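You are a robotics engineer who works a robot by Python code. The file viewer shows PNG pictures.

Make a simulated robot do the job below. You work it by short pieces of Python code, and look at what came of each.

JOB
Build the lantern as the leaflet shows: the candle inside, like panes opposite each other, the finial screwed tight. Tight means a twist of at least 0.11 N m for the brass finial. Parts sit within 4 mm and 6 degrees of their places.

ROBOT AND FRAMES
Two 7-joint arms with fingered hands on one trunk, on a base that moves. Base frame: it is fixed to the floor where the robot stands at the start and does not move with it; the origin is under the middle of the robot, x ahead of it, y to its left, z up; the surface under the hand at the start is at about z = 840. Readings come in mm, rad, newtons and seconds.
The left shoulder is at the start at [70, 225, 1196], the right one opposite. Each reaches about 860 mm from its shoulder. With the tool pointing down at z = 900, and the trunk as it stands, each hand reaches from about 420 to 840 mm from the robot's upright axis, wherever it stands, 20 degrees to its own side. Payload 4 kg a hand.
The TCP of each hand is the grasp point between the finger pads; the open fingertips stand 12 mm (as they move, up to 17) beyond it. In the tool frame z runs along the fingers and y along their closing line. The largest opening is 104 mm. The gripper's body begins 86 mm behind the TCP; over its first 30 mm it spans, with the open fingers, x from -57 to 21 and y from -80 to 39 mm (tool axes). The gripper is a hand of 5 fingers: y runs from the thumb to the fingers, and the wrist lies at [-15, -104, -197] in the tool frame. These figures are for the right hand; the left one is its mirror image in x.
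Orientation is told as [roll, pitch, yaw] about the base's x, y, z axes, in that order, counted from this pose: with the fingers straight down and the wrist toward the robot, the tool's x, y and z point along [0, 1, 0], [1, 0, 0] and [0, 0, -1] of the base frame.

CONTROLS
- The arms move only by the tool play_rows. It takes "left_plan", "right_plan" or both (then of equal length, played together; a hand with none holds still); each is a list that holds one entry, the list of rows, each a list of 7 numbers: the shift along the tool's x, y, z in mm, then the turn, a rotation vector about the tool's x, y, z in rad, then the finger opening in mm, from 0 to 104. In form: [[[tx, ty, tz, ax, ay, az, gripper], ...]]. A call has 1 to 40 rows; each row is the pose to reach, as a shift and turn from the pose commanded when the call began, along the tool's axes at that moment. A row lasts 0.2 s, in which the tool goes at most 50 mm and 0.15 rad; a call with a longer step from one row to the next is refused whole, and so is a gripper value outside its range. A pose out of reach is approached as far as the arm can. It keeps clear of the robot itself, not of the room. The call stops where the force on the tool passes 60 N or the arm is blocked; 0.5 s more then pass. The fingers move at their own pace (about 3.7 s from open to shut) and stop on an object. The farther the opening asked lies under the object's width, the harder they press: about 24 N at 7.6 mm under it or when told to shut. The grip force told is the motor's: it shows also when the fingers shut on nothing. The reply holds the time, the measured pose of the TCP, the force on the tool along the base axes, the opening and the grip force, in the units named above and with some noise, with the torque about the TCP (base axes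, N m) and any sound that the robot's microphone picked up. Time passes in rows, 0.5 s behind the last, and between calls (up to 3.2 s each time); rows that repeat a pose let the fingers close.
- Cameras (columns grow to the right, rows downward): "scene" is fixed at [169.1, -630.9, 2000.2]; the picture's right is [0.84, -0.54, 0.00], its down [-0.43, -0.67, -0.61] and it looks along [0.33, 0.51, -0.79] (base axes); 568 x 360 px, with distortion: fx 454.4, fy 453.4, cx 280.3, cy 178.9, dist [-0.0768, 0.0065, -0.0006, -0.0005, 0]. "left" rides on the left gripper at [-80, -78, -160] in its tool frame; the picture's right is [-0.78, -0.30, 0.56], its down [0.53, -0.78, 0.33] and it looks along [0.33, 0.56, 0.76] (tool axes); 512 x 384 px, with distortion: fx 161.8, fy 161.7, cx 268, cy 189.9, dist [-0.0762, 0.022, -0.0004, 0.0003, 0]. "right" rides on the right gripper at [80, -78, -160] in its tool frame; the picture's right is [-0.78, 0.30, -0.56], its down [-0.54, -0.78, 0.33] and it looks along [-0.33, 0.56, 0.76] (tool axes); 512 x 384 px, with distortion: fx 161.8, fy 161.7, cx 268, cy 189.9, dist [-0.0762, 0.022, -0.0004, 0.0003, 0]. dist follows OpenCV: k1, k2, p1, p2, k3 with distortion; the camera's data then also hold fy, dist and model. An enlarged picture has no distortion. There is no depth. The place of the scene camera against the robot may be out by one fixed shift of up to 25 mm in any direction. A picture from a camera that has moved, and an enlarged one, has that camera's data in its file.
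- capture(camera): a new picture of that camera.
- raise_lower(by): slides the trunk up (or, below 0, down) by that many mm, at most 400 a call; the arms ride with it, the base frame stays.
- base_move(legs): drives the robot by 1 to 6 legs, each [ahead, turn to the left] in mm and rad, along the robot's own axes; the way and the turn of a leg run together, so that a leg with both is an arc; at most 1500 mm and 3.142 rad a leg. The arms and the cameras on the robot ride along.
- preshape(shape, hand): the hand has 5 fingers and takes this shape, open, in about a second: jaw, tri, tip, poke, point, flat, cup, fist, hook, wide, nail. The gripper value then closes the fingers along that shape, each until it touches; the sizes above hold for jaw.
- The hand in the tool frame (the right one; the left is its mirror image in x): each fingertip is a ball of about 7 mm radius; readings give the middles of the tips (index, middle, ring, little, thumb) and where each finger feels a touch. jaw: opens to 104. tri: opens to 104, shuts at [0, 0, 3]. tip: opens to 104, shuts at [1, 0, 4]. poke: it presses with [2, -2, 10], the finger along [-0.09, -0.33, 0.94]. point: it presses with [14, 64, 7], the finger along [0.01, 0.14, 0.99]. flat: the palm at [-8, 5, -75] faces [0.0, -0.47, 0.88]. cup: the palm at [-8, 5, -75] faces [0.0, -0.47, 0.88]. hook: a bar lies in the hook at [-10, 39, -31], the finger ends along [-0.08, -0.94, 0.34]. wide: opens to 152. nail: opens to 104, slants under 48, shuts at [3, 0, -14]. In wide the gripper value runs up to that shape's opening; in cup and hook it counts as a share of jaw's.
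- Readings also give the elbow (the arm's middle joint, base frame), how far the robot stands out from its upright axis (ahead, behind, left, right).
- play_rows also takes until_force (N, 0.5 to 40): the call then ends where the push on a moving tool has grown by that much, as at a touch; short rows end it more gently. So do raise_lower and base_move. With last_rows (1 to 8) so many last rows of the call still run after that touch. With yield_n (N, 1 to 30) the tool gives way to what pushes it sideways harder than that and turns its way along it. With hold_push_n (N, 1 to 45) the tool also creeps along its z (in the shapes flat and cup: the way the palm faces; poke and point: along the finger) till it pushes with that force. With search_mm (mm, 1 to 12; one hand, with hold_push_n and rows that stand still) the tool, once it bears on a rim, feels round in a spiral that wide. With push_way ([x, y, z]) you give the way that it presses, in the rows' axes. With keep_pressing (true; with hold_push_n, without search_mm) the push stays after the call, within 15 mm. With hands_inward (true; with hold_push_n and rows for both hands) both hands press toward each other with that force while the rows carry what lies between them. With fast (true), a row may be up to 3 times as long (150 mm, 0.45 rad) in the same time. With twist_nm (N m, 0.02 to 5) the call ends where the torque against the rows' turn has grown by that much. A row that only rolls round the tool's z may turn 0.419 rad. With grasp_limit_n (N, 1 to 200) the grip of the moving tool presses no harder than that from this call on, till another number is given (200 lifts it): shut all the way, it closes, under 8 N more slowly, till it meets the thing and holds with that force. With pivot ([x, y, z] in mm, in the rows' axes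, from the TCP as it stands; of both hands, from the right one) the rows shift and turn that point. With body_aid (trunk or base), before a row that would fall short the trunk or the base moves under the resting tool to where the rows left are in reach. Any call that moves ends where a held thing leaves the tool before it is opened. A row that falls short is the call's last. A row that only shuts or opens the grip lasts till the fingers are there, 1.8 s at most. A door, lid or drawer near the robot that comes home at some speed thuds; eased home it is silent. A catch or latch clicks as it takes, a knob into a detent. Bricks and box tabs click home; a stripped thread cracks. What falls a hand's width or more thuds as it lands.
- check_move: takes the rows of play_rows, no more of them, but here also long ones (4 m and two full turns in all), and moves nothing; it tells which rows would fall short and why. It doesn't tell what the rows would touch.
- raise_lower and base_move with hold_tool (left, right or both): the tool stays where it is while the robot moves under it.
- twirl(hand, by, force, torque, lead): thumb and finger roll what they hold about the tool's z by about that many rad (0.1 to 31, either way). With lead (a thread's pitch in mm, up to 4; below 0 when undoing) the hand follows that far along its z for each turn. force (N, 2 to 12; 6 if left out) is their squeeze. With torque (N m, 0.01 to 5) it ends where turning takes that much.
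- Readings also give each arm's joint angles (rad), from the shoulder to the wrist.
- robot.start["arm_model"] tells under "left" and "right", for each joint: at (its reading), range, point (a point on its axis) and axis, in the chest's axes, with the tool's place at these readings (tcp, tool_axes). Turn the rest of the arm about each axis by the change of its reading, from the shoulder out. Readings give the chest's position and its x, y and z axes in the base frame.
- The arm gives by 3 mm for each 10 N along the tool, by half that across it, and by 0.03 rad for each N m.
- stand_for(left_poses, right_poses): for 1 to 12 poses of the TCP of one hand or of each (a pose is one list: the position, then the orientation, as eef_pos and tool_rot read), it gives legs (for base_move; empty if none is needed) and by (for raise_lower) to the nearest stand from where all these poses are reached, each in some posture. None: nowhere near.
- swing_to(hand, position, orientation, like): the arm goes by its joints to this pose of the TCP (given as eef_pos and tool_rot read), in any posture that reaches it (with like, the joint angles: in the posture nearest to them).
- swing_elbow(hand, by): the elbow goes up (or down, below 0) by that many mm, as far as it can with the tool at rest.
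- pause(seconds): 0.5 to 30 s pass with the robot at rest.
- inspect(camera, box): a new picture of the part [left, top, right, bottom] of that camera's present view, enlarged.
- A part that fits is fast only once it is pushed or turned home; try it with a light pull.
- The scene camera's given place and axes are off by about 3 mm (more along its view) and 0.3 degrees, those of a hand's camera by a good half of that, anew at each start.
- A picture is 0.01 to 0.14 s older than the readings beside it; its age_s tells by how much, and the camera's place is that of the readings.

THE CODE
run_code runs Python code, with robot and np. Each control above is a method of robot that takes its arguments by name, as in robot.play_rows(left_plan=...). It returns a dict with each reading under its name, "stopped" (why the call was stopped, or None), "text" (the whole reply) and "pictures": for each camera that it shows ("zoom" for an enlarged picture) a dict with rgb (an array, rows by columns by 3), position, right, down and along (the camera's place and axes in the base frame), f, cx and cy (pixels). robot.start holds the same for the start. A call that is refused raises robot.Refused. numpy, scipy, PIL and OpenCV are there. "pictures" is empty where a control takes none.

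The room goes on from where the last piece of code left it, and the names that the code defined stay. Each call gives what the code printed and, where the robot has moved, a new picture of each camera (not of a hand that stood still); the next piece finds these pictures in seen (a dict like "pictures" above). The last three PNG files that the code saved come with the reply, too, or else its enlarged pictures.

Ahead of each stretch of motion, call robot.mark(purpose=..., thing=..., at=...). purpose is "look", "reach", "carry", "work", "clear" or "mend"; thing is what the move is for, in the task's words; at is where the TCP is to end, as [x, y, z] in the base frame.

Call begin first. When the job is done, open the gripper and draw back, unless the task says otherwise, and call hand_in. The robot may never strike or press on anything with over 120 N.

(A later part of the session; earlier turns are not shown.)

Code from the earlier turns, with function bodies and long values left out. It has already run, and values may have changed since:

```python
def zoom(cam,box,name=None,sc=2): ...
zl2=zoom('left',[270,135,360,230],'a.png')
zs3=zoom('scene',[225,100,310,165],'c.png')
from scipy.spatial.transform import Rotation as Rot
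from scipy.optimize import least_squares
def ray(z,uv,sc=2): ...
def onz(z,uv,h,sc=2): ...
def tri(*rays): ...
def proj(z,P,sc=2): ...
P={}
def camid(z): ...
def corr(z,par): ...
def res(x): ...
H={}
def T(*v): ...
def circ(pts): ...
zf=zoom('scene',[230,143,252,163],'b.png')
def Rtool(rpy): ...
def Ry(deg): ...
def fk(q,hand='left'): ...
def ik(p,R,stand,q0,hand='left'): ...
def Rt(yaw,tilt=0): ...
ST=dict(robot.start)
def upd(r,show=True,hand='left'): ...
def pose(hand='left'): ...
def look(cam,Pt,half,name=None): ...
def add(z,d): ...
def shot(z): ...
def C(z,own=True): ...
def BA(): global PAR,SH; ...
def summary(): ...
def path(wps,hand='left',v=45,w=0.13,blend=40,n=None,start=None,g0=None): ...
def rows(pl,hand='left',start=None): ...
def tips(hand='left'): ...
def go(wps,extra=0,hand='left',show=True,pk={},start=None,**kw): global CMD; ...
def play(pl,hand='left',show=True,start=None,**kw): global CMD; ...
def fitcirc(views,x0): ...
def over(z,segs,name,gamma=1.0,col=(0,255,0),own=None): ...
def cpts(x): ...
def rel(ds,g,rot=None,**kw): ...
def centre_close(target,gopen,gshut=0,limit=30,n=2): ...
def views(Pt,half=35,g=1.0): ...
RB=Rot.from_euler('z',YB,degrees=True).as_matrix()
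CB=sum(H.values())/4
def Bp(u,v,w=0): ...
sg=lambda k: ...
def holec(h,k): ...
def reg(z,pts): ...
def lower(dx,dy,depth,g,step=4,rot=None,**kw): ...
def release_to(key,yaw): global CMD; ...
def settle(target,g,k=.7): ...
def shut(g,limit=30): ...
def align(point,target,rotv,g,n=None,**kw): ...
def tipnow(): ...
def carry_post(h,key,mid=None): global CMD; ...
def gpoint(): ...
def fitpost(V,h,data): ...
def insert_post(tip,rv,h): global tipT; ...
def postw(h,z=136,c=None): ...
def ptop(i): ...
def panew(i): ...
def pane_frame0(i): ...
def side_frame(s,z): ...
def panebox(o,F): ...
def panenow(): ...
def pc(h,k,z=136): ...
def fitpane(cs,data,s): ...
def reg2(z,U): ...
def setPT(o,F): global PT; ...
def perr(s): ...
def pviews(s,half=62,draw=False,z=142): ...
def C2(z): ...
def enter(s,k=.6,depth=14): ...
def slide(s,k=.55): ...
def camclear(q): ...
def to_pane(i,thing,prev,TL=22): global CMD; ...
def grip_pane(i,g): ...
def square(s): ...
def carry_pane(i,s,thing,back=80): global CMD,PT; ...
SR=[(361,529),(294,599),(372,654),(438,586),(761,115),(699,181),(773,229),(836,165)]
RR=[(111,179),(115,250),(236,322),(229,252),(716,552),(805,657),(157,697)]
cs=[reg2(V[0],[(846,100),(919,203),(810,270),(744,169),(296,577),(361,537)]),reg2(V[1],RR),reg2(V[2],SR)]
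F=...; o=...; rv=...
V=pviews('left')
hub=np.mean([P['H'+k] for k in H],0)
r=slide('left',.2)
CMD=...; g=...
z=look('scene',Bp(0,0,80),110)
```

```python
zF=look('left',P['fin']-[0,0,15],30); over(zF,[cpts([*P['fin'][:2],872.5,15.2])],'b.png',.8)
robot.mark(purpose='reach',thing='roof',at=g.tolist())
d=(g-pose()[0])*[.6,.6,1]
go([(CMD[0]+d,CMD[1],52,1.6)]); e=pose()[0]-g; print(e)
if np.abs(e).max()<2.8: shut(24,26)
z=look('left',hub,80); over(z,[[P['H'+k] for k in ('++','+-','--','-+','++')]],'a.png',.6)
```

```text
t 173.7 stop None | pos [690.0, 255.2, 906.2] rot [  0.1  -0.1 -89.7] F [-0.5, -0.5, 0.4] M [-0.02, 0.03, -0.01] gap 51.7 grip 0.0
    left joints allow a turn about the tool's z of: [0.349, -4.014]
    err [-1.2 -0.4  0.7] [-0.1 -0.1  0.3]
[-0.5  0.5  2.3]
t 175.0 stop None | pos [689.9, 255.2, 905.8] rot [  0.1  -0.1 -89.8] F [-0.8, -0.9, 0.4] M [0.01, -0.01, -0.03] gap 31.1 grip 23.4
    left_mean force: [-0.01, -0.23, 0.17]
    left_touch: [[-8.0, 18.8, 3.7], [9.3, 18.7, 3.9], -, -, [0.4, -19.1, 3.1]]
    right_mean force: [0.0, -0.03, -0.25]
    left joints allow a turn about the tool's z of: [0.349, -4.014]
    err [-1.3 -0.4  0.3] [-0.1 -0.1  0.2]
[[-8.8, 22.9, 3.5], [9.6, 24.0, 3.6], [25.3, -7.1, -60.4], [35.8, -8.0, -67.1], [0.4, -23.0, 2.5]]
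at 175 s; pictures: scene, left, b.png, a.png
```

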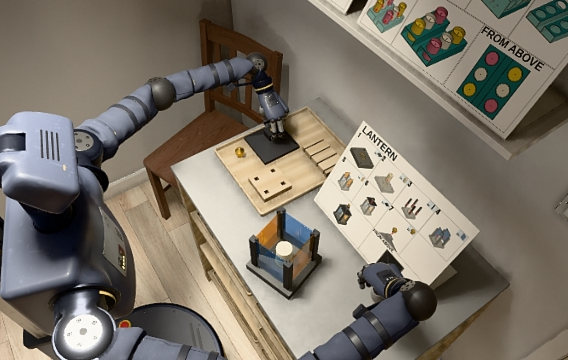

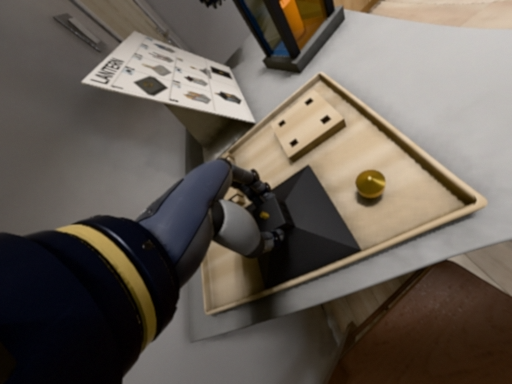

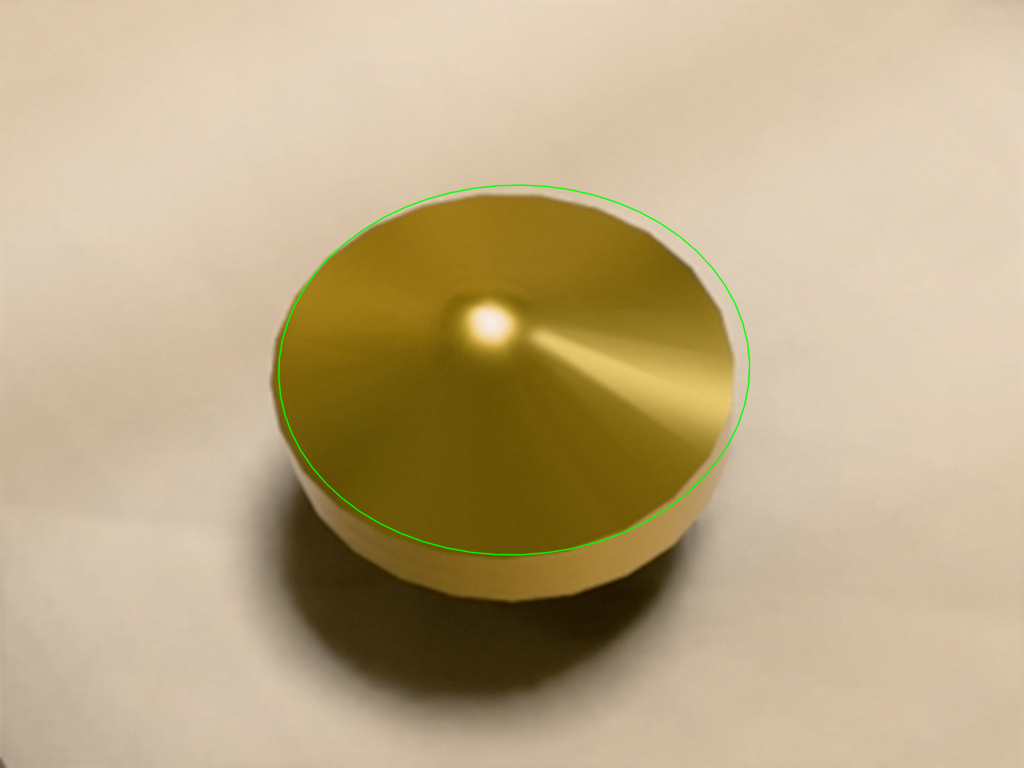

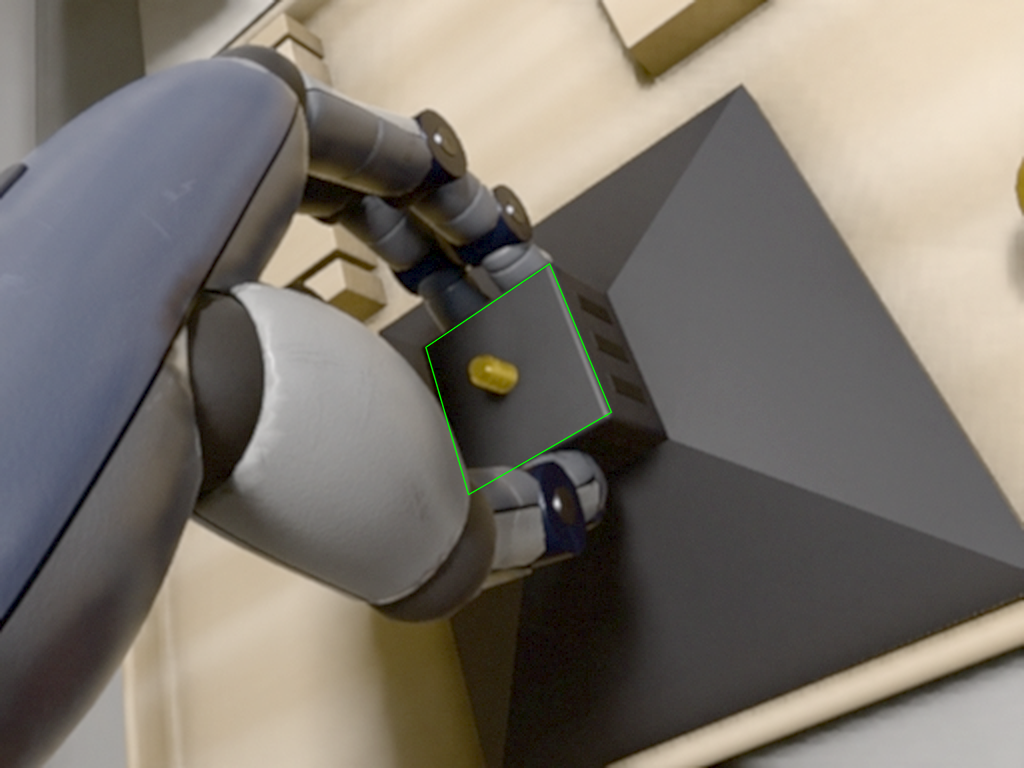

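```python
CMD=pose(); p,R=CMD
Fr=Rot.from_euler('z',0.6,degrees=True).as_matrix(); orf=np.r_[hub[:2],846.0]
setPT(orf,Fr)
R2=RB@PT[1].T; t=Bp(0,0,136+13)-R2@PT[0]
robot.mark(purpose='carry',thing='roof',at=(t-[0,0,19]).tolist())
pl=path([(p+[0,0,25],R,24,2.2),(p+[-10,-20,110],R,24),([545,20,1108],R2,24),(t+[0,0,30],R2,24),(t,R2,24,2)],start=CMD,blend=25,v=38)
tx=robot.check_move(left_plan=[rows(pl,start=CMD)])['text']; print(tx.split('\n')[0],t)
if tx.startswith('every'): play(pl+[pl[-1]]*2); print(ST['left_fingertips'])
def rviews(draw=None):
    V=[look(c,Bp(0,0,150),h) for c,h in (('left',100),('right',85),('scene',100))]
    for z,n in zip(V,'abc'): over(z,draw or [],n+'.png',.6,own=C2(z))
    return V
V=rviews()
```

```text
every row is in reach [ 480.6 -144.4 1075.1]
t 179.5 stop None | pos [477.9, -145.0, 1073.8] rot [  0.1   0.  -72.2] F [0.3, -0.5, -1.9] M [-0.04, 0.02, 0.01] gap 30.3 grip 20.2
    left_mean force: [0.01, 0.21, -1.09]
    left_touch: [[-7.6, 19.2, 4.0], [9.6, 18.4, 3.6], -, -, [-1.3, -19.0, 2.8]]
    right_mean force: [-0.32, 0.03, -0.33]
    left joints allow a turn about the tool's z of: [2.967, -3.142]
    err [-2.7 -0.6 -1.3] [ 0.1  0.  -0.4]
[[-8.8, 22.9, 3.5], [8.2, 23.9, 3.2], [24.8, -4.9, -65.9], [36.8, -5.5, -71.1], [-0.6, -24.2, 3.6]]
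at 180 s; pictures: scene, left, a.png, b.png, c.png
```

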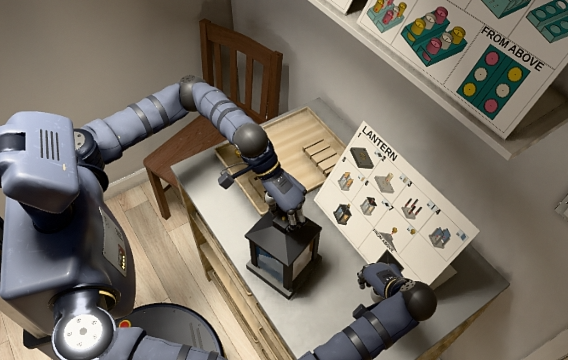

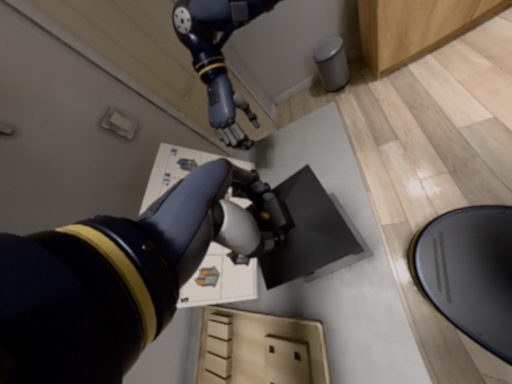

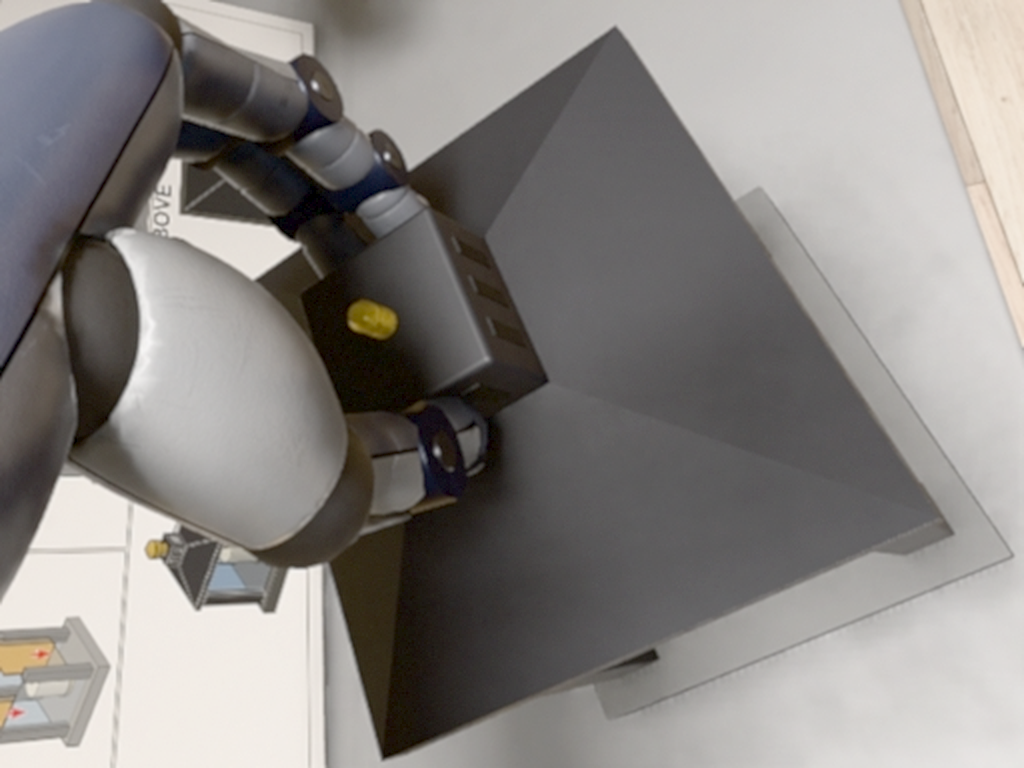

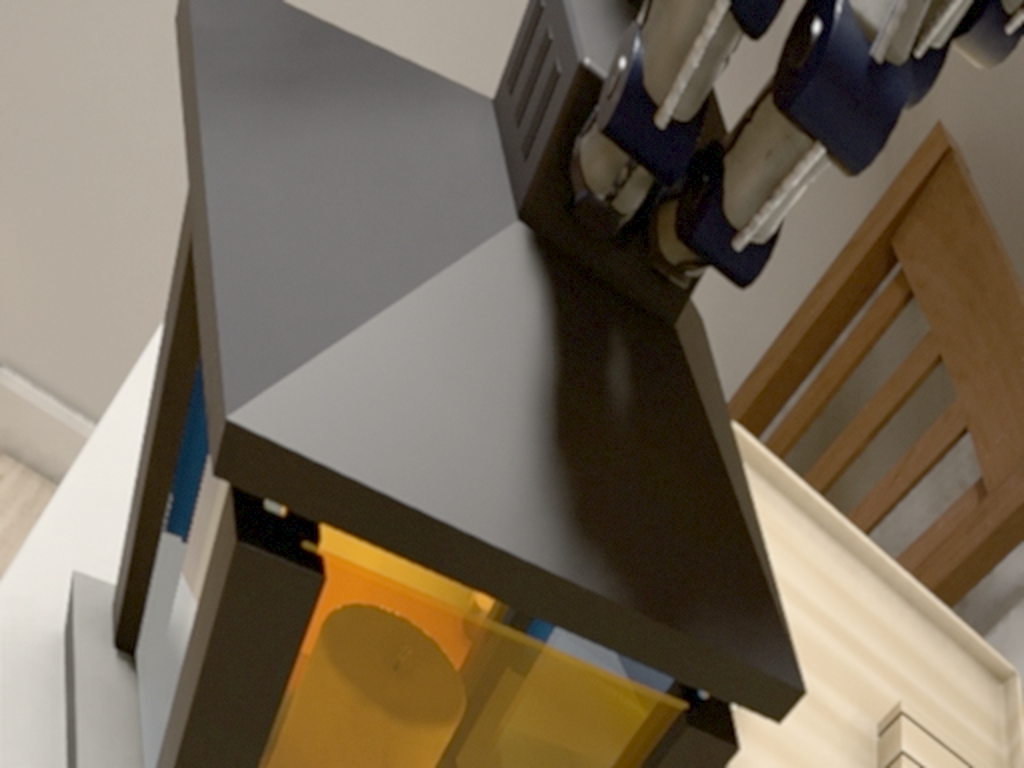

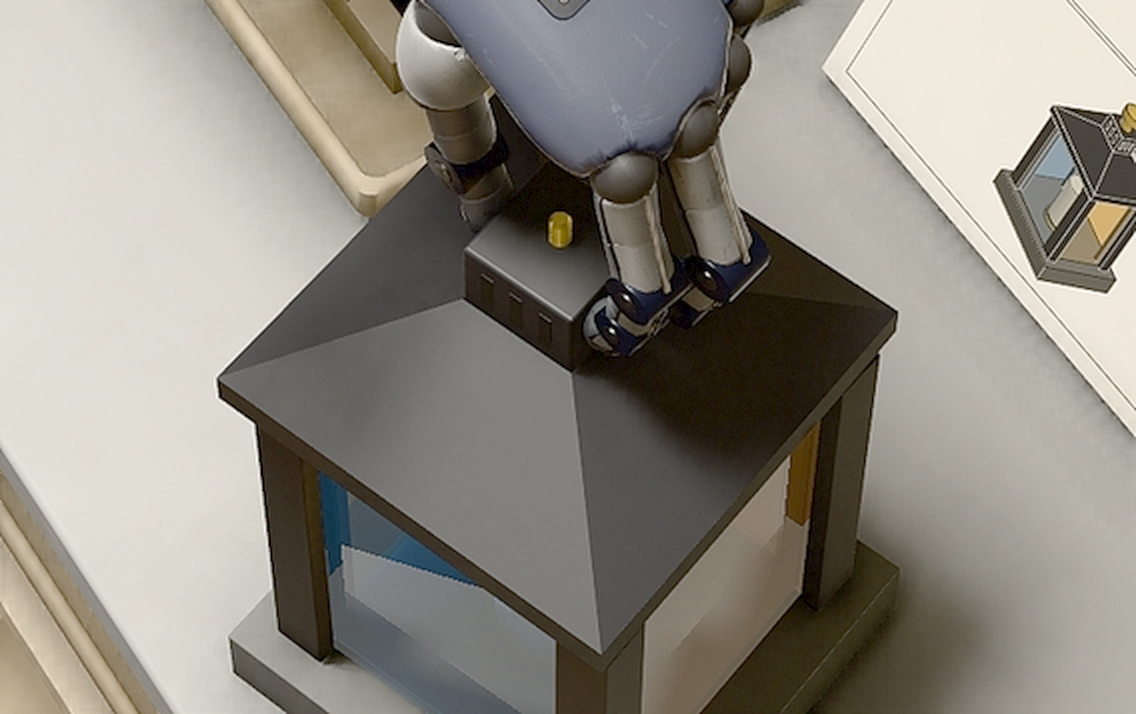

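```python
def fitroof(cs,data):
    o0,F0=panenow()
    mk=lambda x:(o0+x[:3],Rot.from_rotvec(x[3:6]).as_matrix()@F0)
    def f(x):
        o,F=mk(x); r=[]
        for c,d in zip(cs,data):
            for k,uv in d.items(): r+=list((proj(c,o+F@np.r_[x[6]*sg(k[1:]),x[7]*(k[0]=='t')])-uv)/2)
        return np.r_[r,(x[6]-68)/1,(x[7]-10)/1]
    so=least_squares(f,np.r_[np.zeros(6),68,10],loss='soft_l1'); o,F=mk(so.x); rv=Rot.from_matrix(F@RB.T).as_rotvec()
    print('roof off',RB.T@(o-Bp(0,0,136)),'rot',np.degrees(RB.T@rv),'dims',so.x[6:],'res',so.fun*2); return o,F,rv
cs=[reg(V[0],[(Bp(-75,-75),(759,186)),(Bp(-75,75),(1012,554)),(Bp(75,75),(608,717))]),reg2(V[1],[(238,541),(325,575),(739,747)]),reg(V[2],[(Bp(-75,75),(228,637)),(Bp(75,-75),(900,571))])]
o,F,rv=fitroof(cs,[{'t--':(614,24),'t++':(382,758),'t-+':(938,515)},{'t--':(226,417),'b--':(213,475),'t+-':(806,692),'b+-':(779,724)},{'t-+':(217,377),'t--':(601,655),'t+-':(899,312),'b-+':(219,395),'b--':(603,672),'b+-':(896,332)}])
```

```text
reg left [-5.3  1.4] res 2.25
  reg right [0.6 3.4] res 2.6
  reg scene [-0.3 -1.6] res 0.75
roof off [-2.9  1.  12.8] rot [-0.2  0.3  0.2] dims [68.2 10.6] res [-1.6 -0.3 -2.2  0.9 -4.2  0.5  0.8  0.6 -0.  -1.6 -0.2  0.9  0.1 -0.1 -1.1  2.3 -0.1  0.5 -1.1  0.2 -0.6  3.6 -2.6  1.6 -0.7 -0.2  0.4  1.1]
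at 180 s; pictures: none, as the robot has not moved
```

```python
setPT(o,F); o2=Bp(0,0,139.5)
now=align(o,o2+(o-o2)*[.25,.25,0],-rv,24,n=2); print(RB.T@(now-Bp(0,0,136)))
def roofw(o,F): return [[o+F@np.r_[68.2*sg(k),z] for k in ('++','+-','--','-+','++')] for z in (0,10.6)]
V=rviews()
```

```text
t 180.5 stop None | pos [479.3, -145.4, 1066.1] rot [  0.3   0.4 -72.3] F [0.2, 0.0, -1.9] M [0.03, -0.02, 0.02] gap 30.3 grip 20.7
    left_touch: [[-8.0, 19.3, 4.7], [8.5, 18.5, 4.0], -, -, [0.5, -19.0, 3.3]]
    left joints allow a turn about the tool's z of: [2.967, -2.967]
    err [-3.3 -0.6  0.3] [ 0.2  0.1 -0.2]
point err [-0.7  0.1  1.6]
[-1.4  0.6  5.1]
at 180 s; pictures: scene, left, a.png, b.png, c.png
```

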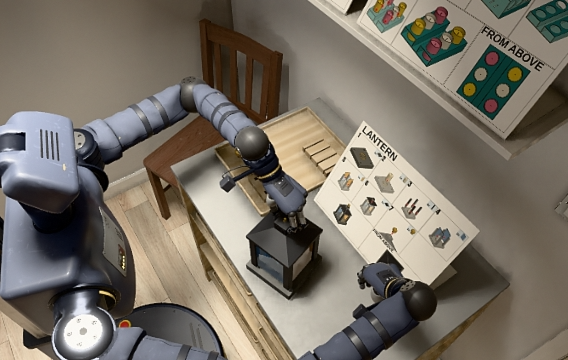

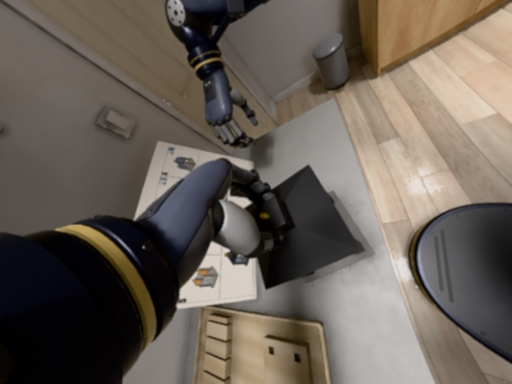

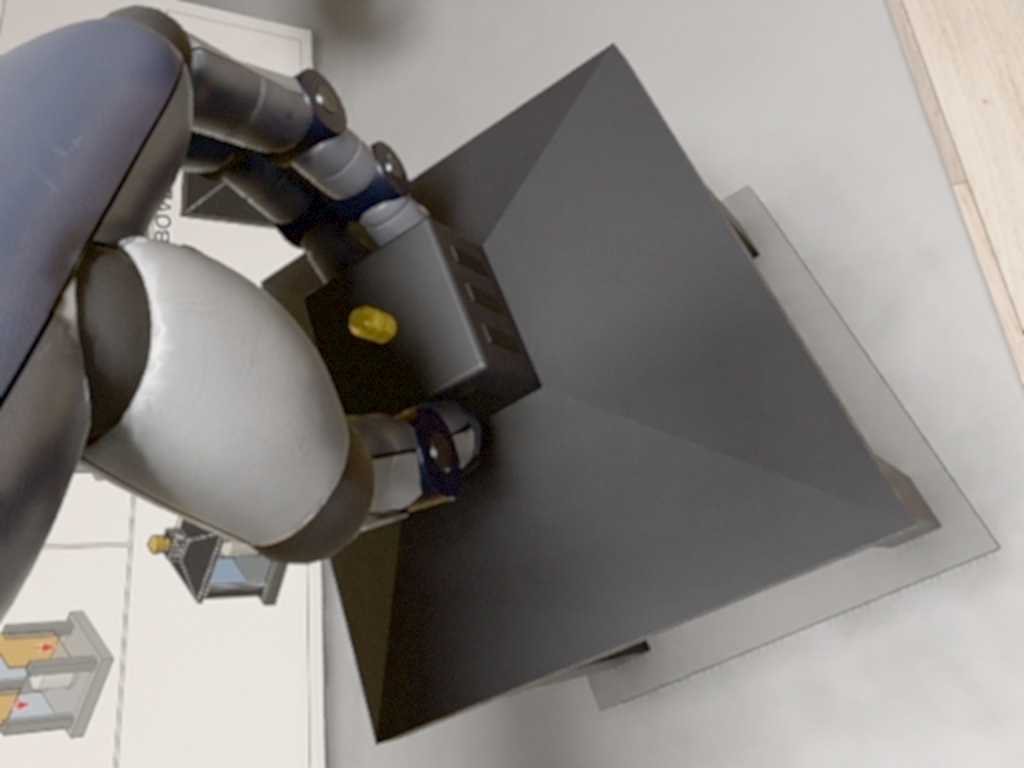

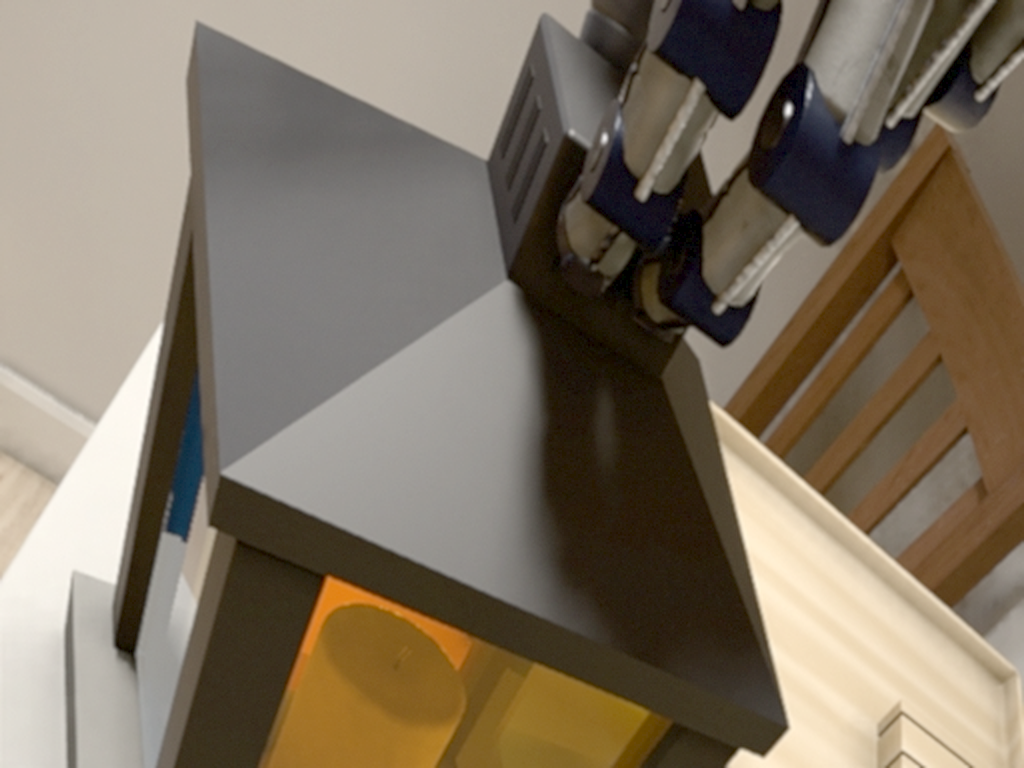

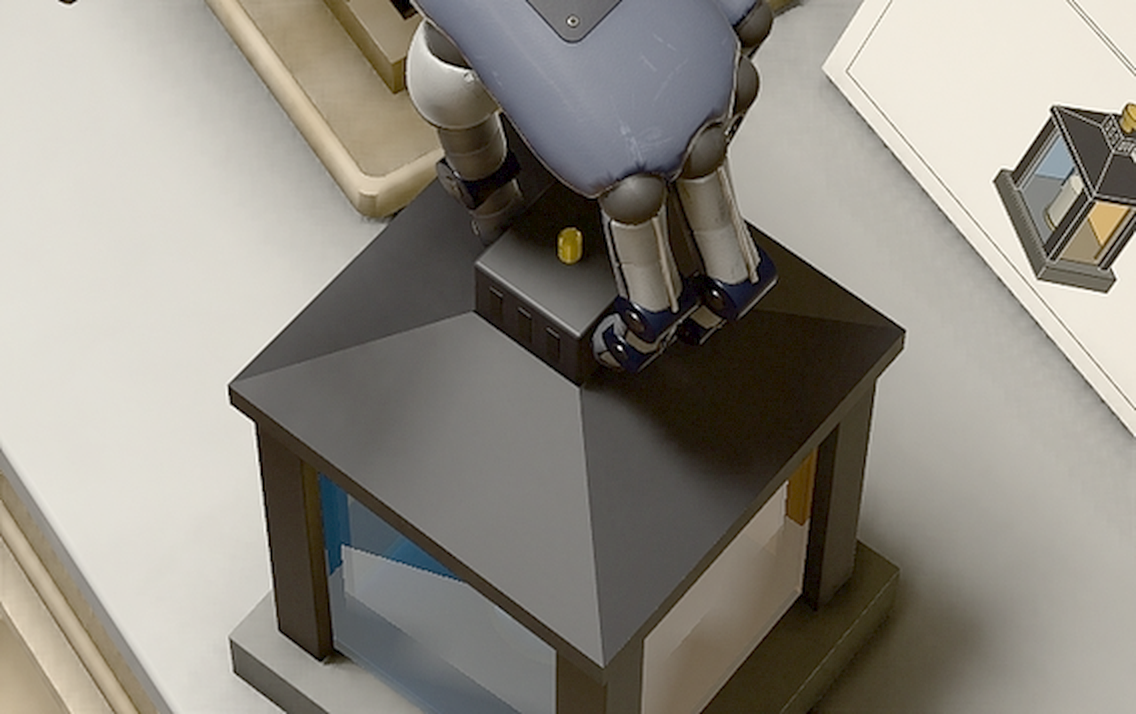

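```python
cs[0]=reg(V[0],[(Bp(-75,-75),(748,185)),(Bp(-75,75),(999,548)),(Bp(75,75),(600,709))])
o,F,rv=fitroof(cs,[{'t--':(612,42),'t++':(376,743),'t-+':(917,524)},{'t--':(220,473),'b--':(208,526),'t+-':(790,727),'b+-':(764,757),'t-+':(196,19)},{'t-+':(228,384),'t--':(605,668),'t+-':(907,331),'b-+':(230,402),'b--':(606,685),'b+-':(903,350)}])
setPT(o,F); d=-(o-Bp(0,0,136))[:2]*.6
rel([[*d,-z] for z in (2,4,6,8,10,12,14,16,18)],24,until_force=4); o,F=panenow(); print(RB.T@(o-Bp(0,0,136)))
V=rviews()
```

```text
reg left [4.1 1.7] res 2.5
roof off [-0.3 -0.4  4.4] rot [ 0.4 -0.3 -1. ] dims [68.1 10.6] res [ 0.8 -0.6 -0.4  2.9 -1.5 -1.1  1.2  0.3  0.6 -1.3 -0.1  0.9  0.2  0.2  1.2  0.  -0.2  1.  -1.6  1.2 -0.9 -0.4  0.1  1.8 -3.2  1.6  0.3 -0.4  0.3  1.3]
t 182.5 stop stopped in row 8 (left hand): the force on the tool changed by as much as was asked; the commanded pose now lies on the row's line, as far along as the tool got | pos [480.4, -145.6, 1053.8] rot [  0.3   0.4 -72.3] F [-0.1, 0.4, 0.2] M [0.0, -0.04, 0.0] gap 30.5 grip 20.4
    left_touch: [[-8.0, 19.8, 4.5], [9.0, 18.8, 4.7], -, -, [-0.5, -19.3, 2.8]]
    left joints allow a turn about the tool's z of: [2.967, -2.967]
    stopped in row 8 (left hand): the force on the tool changed by as much as was asked; the commanded pose now lies on the row's line, as far along as the tool got
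[ 0.7 -1.  -7.9]
at 183 s; pictures: scene, left, a.png, b.png, c.png
```

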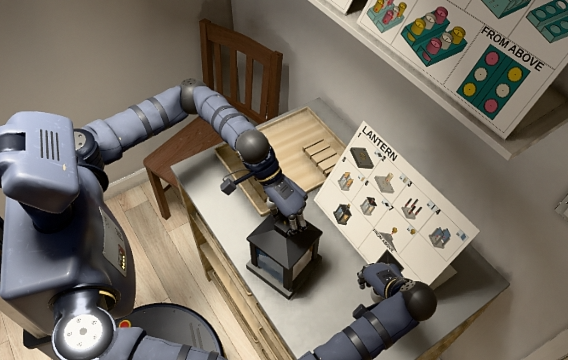

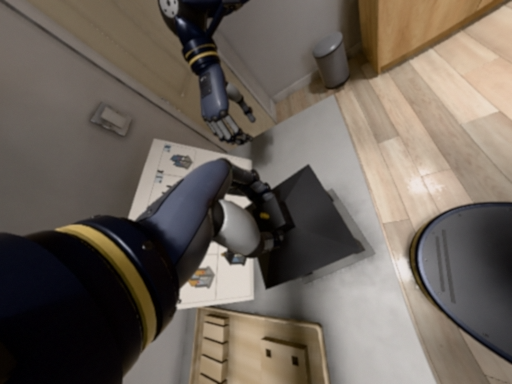

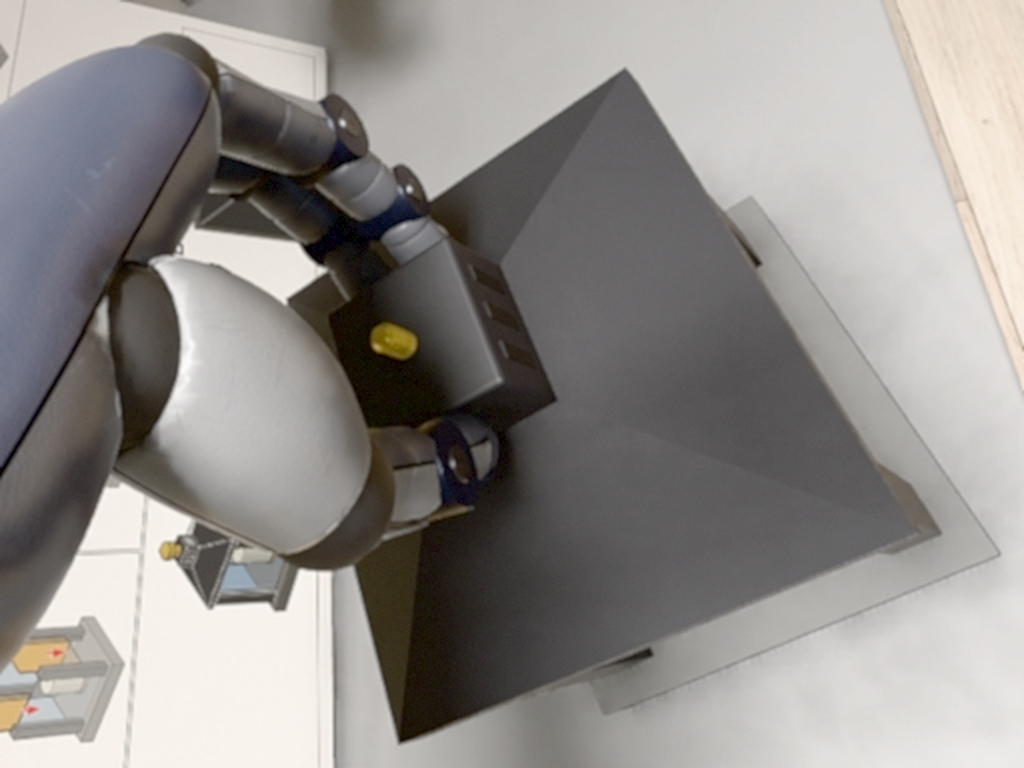

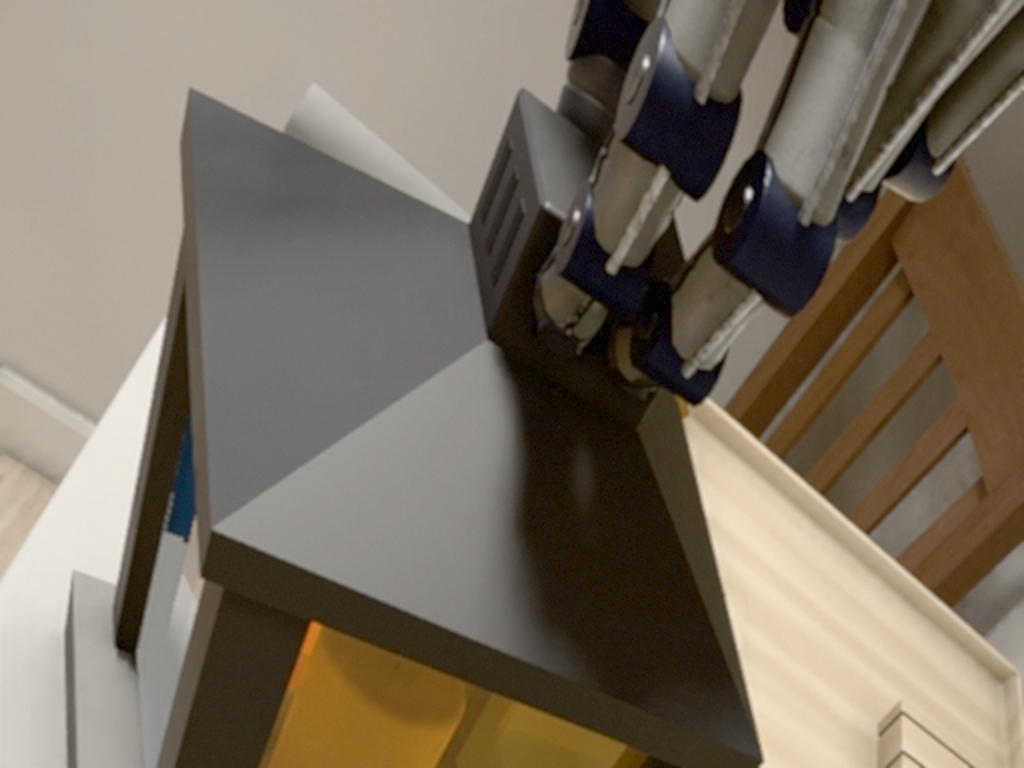

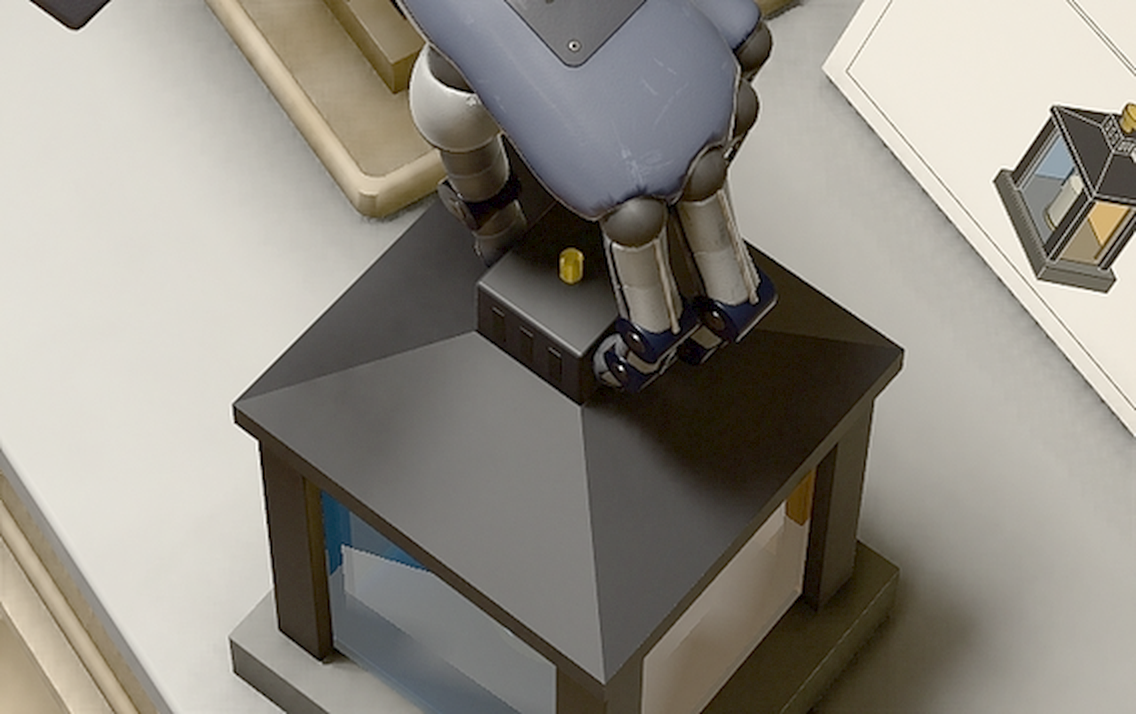

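```python
fc=fitcirc([(zF,[(270,375),(500,194),(735,370),(505,556),(340,247),(690,266),(345,512),(680,495)]),(zs3,[(213,556),(314,554),(263,517),(265,593)]),(zl2,[(549,660),(598,613),(646,662),(598,709)])],[574,265,872,15]); print(fc)
fx=fc[0]
def hfit(z,uv,r):
    return least_squares(lambda h:np.linalg.norm(onz(C(z),uv,h[0])[:2]-fx[:2])-r,[858]).x
print('head bottom',hfit(zF,(510,601),15),hfit(zf,(535,456),15),'top',hfit(zf,(527,387),15),'stem foot',hfit(zf,(545,505),8.7))
CMD=pose(); p,R=CMD
robot.mark(purpose='clear',thing='roof',at=(p+[0,0,55]).tolist())
play([(p,R,56)],show=False)
g=np.r_[fx[:2],fx[2]-3]
robot.mark(purpose='reach',thing='finial',at=g.tolist())
go([(p+[0,0,58],R,56,2.2),([540,110,1085],Rt(-72),70),(g+[-8,-25,125],Rt(-72),80)],pk=dict(blend=30))
upd(robot.preshape(shape='tip',hand='left')); CMD=pose()
go([(g+[0,0,70],Rt(-72),48,3),(g+[0,0,22],Rt(-72),48,3)]); print(ST['left_fingertips'])
z=look('left',g,45); over(z,[cpts(fx)],'a.png',.7)
VR=[look(c,Bp(0,0,165),h) for c,h in (('right',95),('scene',100))]
for z,n in zip(VR,'bc'): over(z,roofw(Bp(0,0,128.5),RB),n+'.png',.6,own=C2(z))
```

```text
(array([574.5, 265.3, 872.6,  15.1]), np.float64(0.31))
head bottom [860.4] [860.6] top [872.2] stem foot [844.8]
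t 187.5 stop None | pos [567.0, 242.3, 994.6] rot [  0.3   0.1 -71.9] F [0.1, -0.5, 1.1] M [-0.01, 0.0, -0.04] gap 81.0 grip 0.1
    left joints allow a turn about the tool's z of: [2.443, -3.316]
    err [ 0.5  2.  -0. ] [ 0.1 -0.3  0.1]
t 188.4 stop None | pos [566.8, 242.4, 994.5] rot [  0.3   0.1 -71.9] F [-0.3, -0.1, -0.4] M [-0.02, -0.02, 0.02] gap 90.3 grip 0.1
t 190.5 stop None | pos [573.7, 263.9, 891.8] rot [ -0.4  -0.3 -71.9] F [0.3, 0.0, 0.7] M [0.03, 0.02, -0.06] gap 47.1 grip 0.1
    left joints allow a turn about the tool's z of: [2.443, -3.316]
    err [-0.8 -1.4  0.2] [-0.4  0.3  0.1]
[[-0.4, 31.4, 4.5], [8.7, -3.5, -47.5], [24.9, -6.6, -56.3], [36.2, -8.3, -62.1], [-0.1, -32.1, 3.7]]
at 191 s; pictures: scene, left, a.png, b.png, c.png
```

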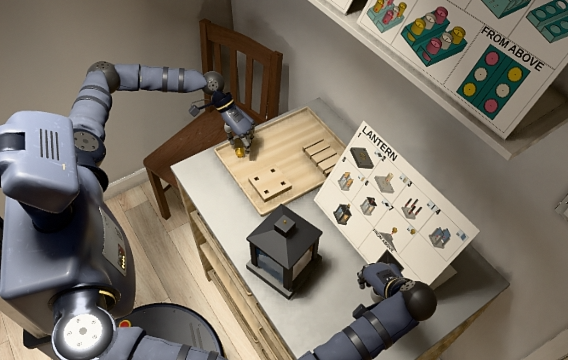

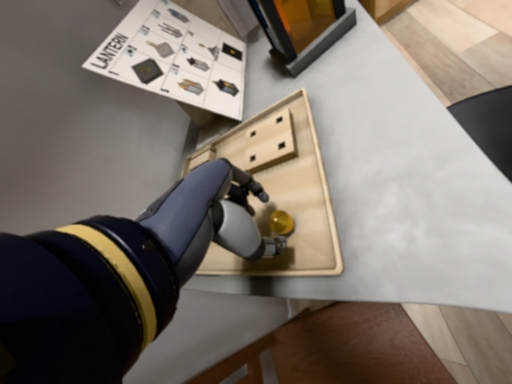

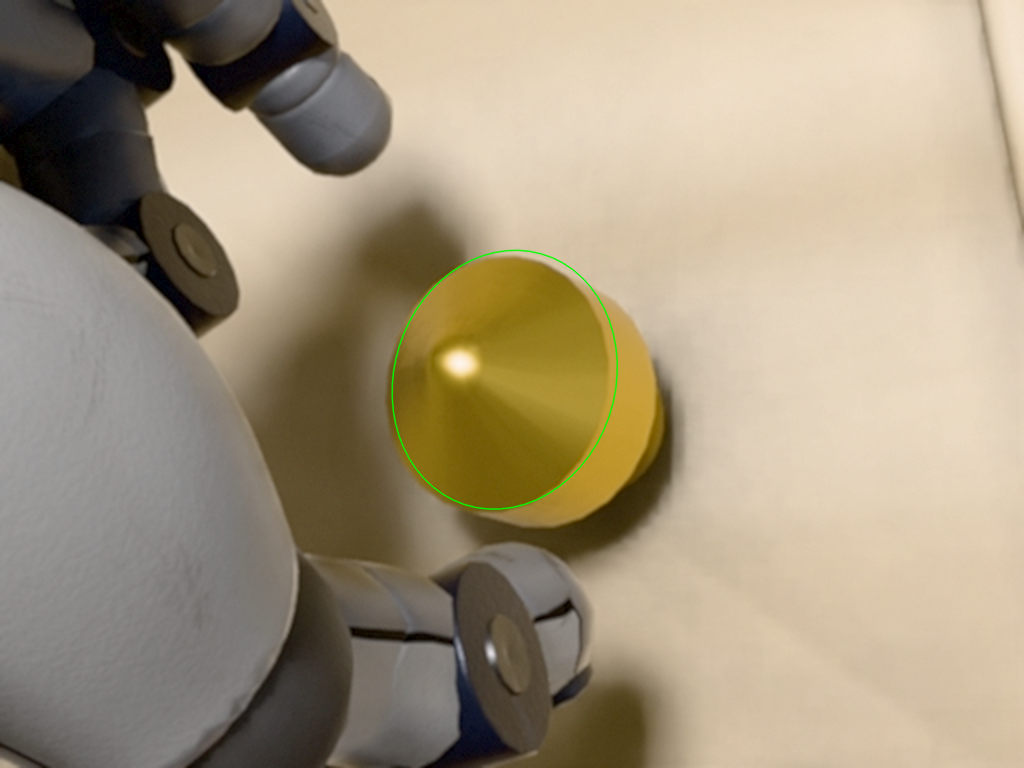

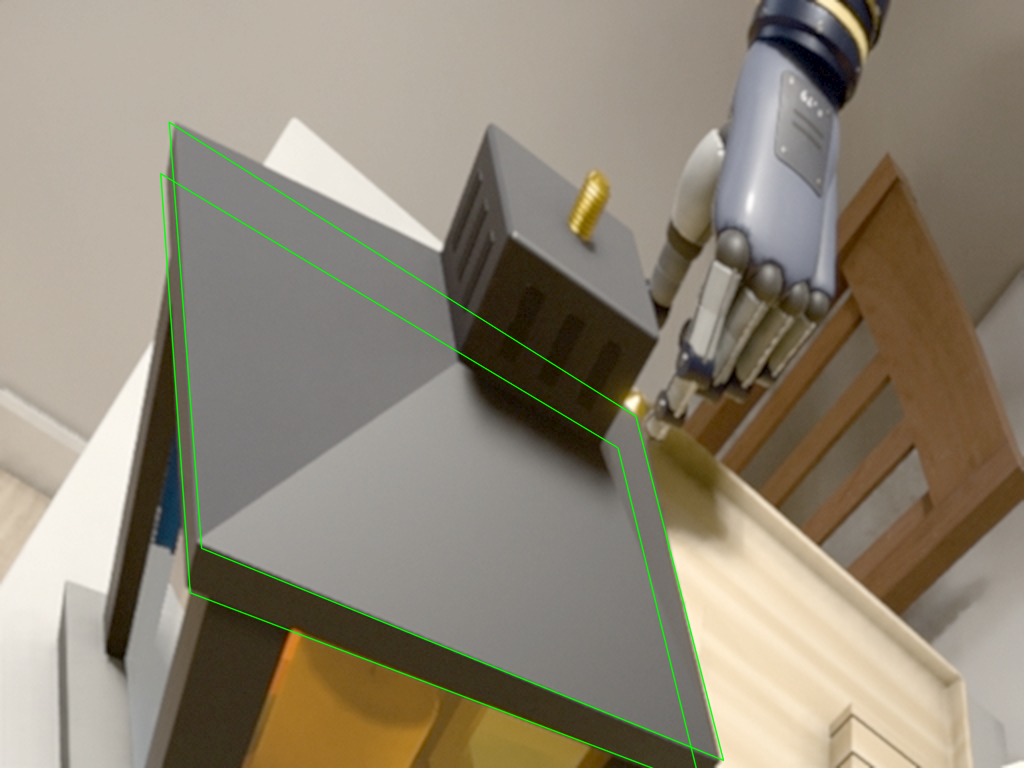

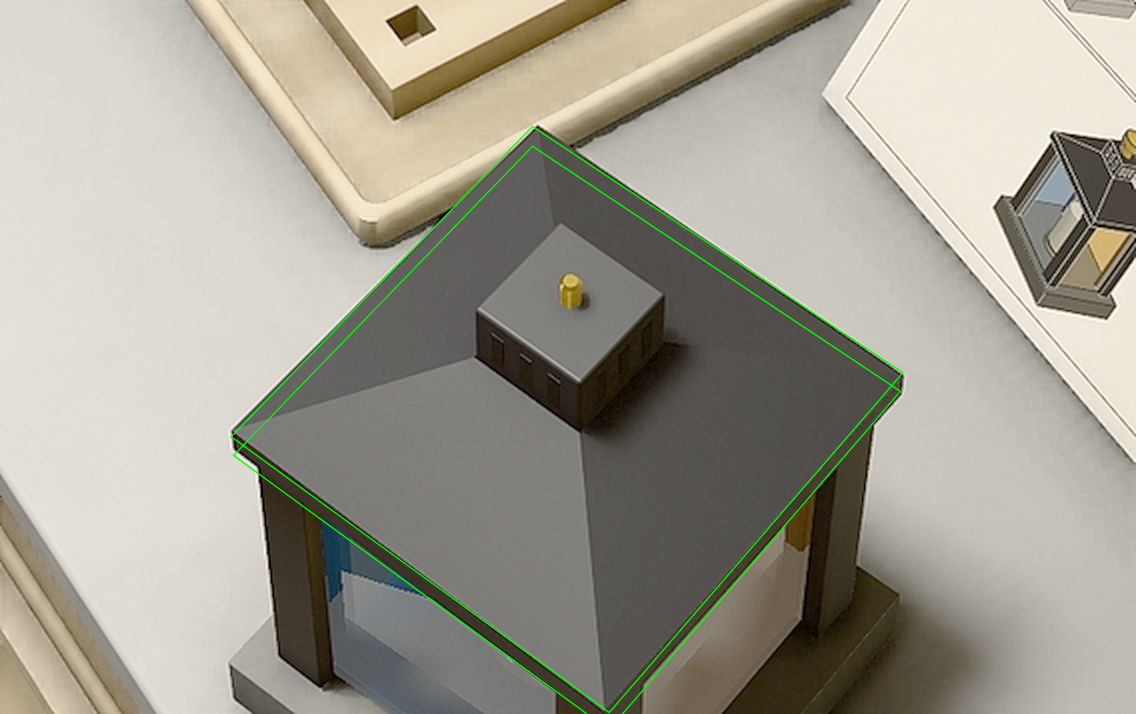

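```python
def T2(*v): return tri(*[ray(C2(z),uv) for z,uv in v])
HC={'-+':T2((VR[0],(490,122)),(VR[1],(475,310)))[0],'--':T2((VR[0],(512,235)),(VR[1],(581,384)))[0],'+-':T2((VR[0],(660,340)),(VR[1],(667,295)))[0],'++':T2((VR[0],(632,232)),(VR[1],(561,223)))[0]}
print(HC, sum(HC.values())/4, T2((VR[0],(597,177)),(VR[1],(571,281))))
HUB=sum(HC.values())/4
zS=look('right',HUB+[0,0,6],12); over(zS,[[HUB+[0,0,k]+RB@[-1,-3,0],HUB+[0,0,k]+RB@[-6,-3,0]] for k in range(0,13,2)],'a.png',.8,own=C2(zS))
fl=circ([onz(C(z),uv,872.6) for z in [look('left',g,45)] for uv in [(387,392),(508,256),(610,365),(490,511)]]); print(fl)
g=np.r_[(fl[0]*2+fx[:2])/3,870.0]+Rt(-72)@[.6,0,0]
d=(g-pose()[0])*[.7,.7,1]
go([(CMD[0]+d,CMD[1],42,1.6)]); e=pose()[1].T@(pose()[0]-g); print(e)
```

```text
{'-+': array([ 458.4, -132.7, 1060.1]), '--': array([ 469.7, -168.1, 1060.1]), '+-': array([ 505. , -157.3, 1060.2]), '++': array([ 493.5, -121.7, 1060.1])} [ 481.7 -144.9 1060.2] (array([ 481.3, -144.6, 1070.2]), array([0.7, 0.7]))
(array([575.3, 265.6]), np.float64(29.9), array([ 0.1, -0.1,  0.1, -0.1]))
t 191.6 stop None | pos [576.8, 265.6, 869.8] rot [ -0.2  -0.3 -71.9] F [0.1, 0.4, -1.5] M [0.01, -0.03, -0.03] gap 41.6 grip 0.1
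    left joints allow a turn about the tool's z of: [2.269, -3.491]
    err [ 1.  -0.9 -0. ] [-0.3  0.1  0.1]
[1.1 0.5 0.2]
at 192 s; pictures: scene, left, a.png
```

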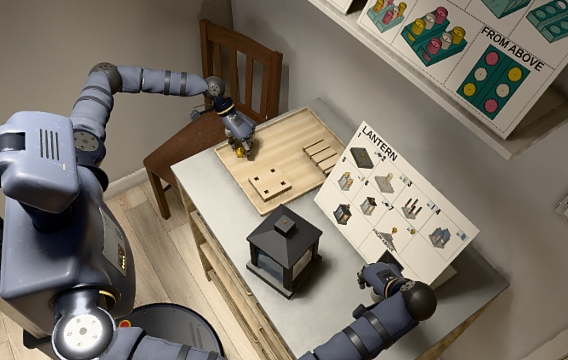

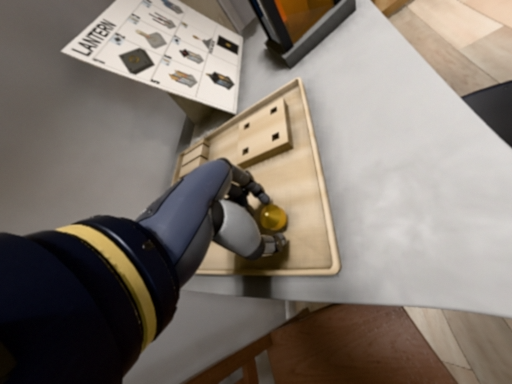

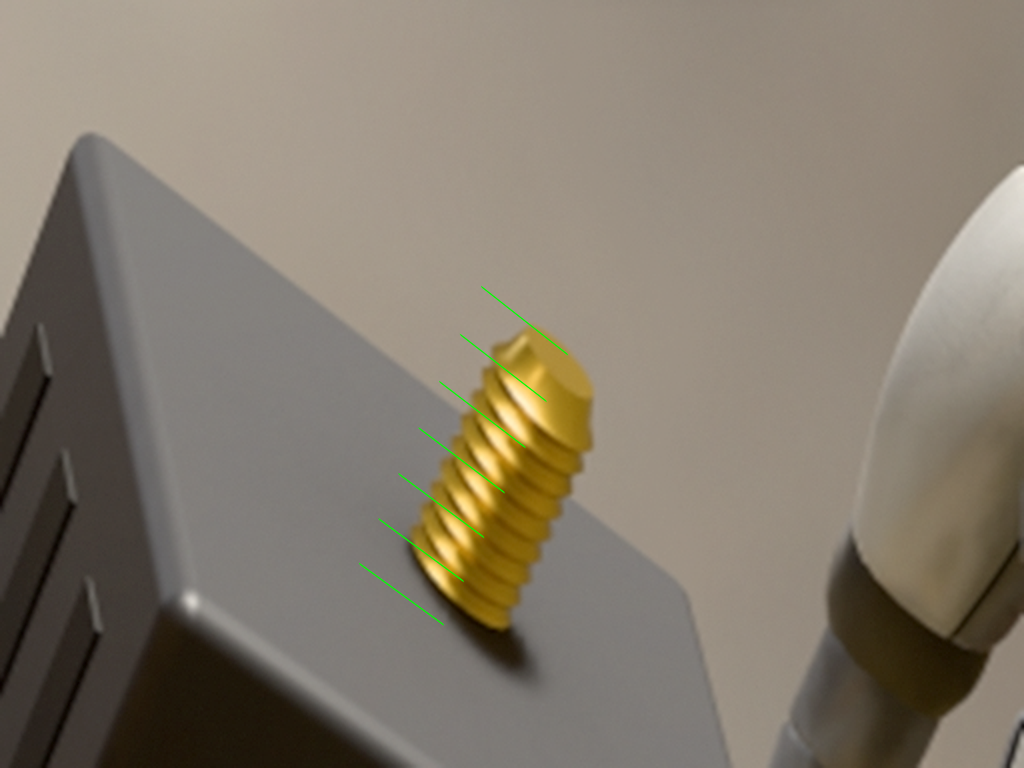

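```python
shut(20,10)
z=look('left',g,35); over(z,[cpts([575.3,265.6,872.6,15])],'a.png',.7)
z=look('scene',g,35); over(z,[cpts(fx)],'b.png',.7)
```

```text
t 192.9 stop None | pos [577.1, 265.2, 869.6] rot [ -0.2  -0.3 -71.9] F [1.5, -1.5, 0.6] M [-0.05, -0.02, -0.03] gap 23.8 grip 10.4
    left_mean force: [0.4, -0.34, -0.09]
    left_touch: [[-1.5, 14.4, 3.7], -, -, -, [-1.3, -15.3, 2.7]]
    right_mean force: [0.16, 0.09, -0.08]
    left joints allow a turn about the tool's z of: [2.269, -3.491]
    err [ 1.3 -1.3 -0.2] [-0.3  0.1  0.1]
[[0.3, 18.4, 3.8], [8.8, -4.5, -51.1], [24.9, -6.6, -59.1], [35.6, -7.3, -66.4], [0.0, -20.7, 2.5]]
at 193 s; pictures: scene, left, a.png, b.png
```

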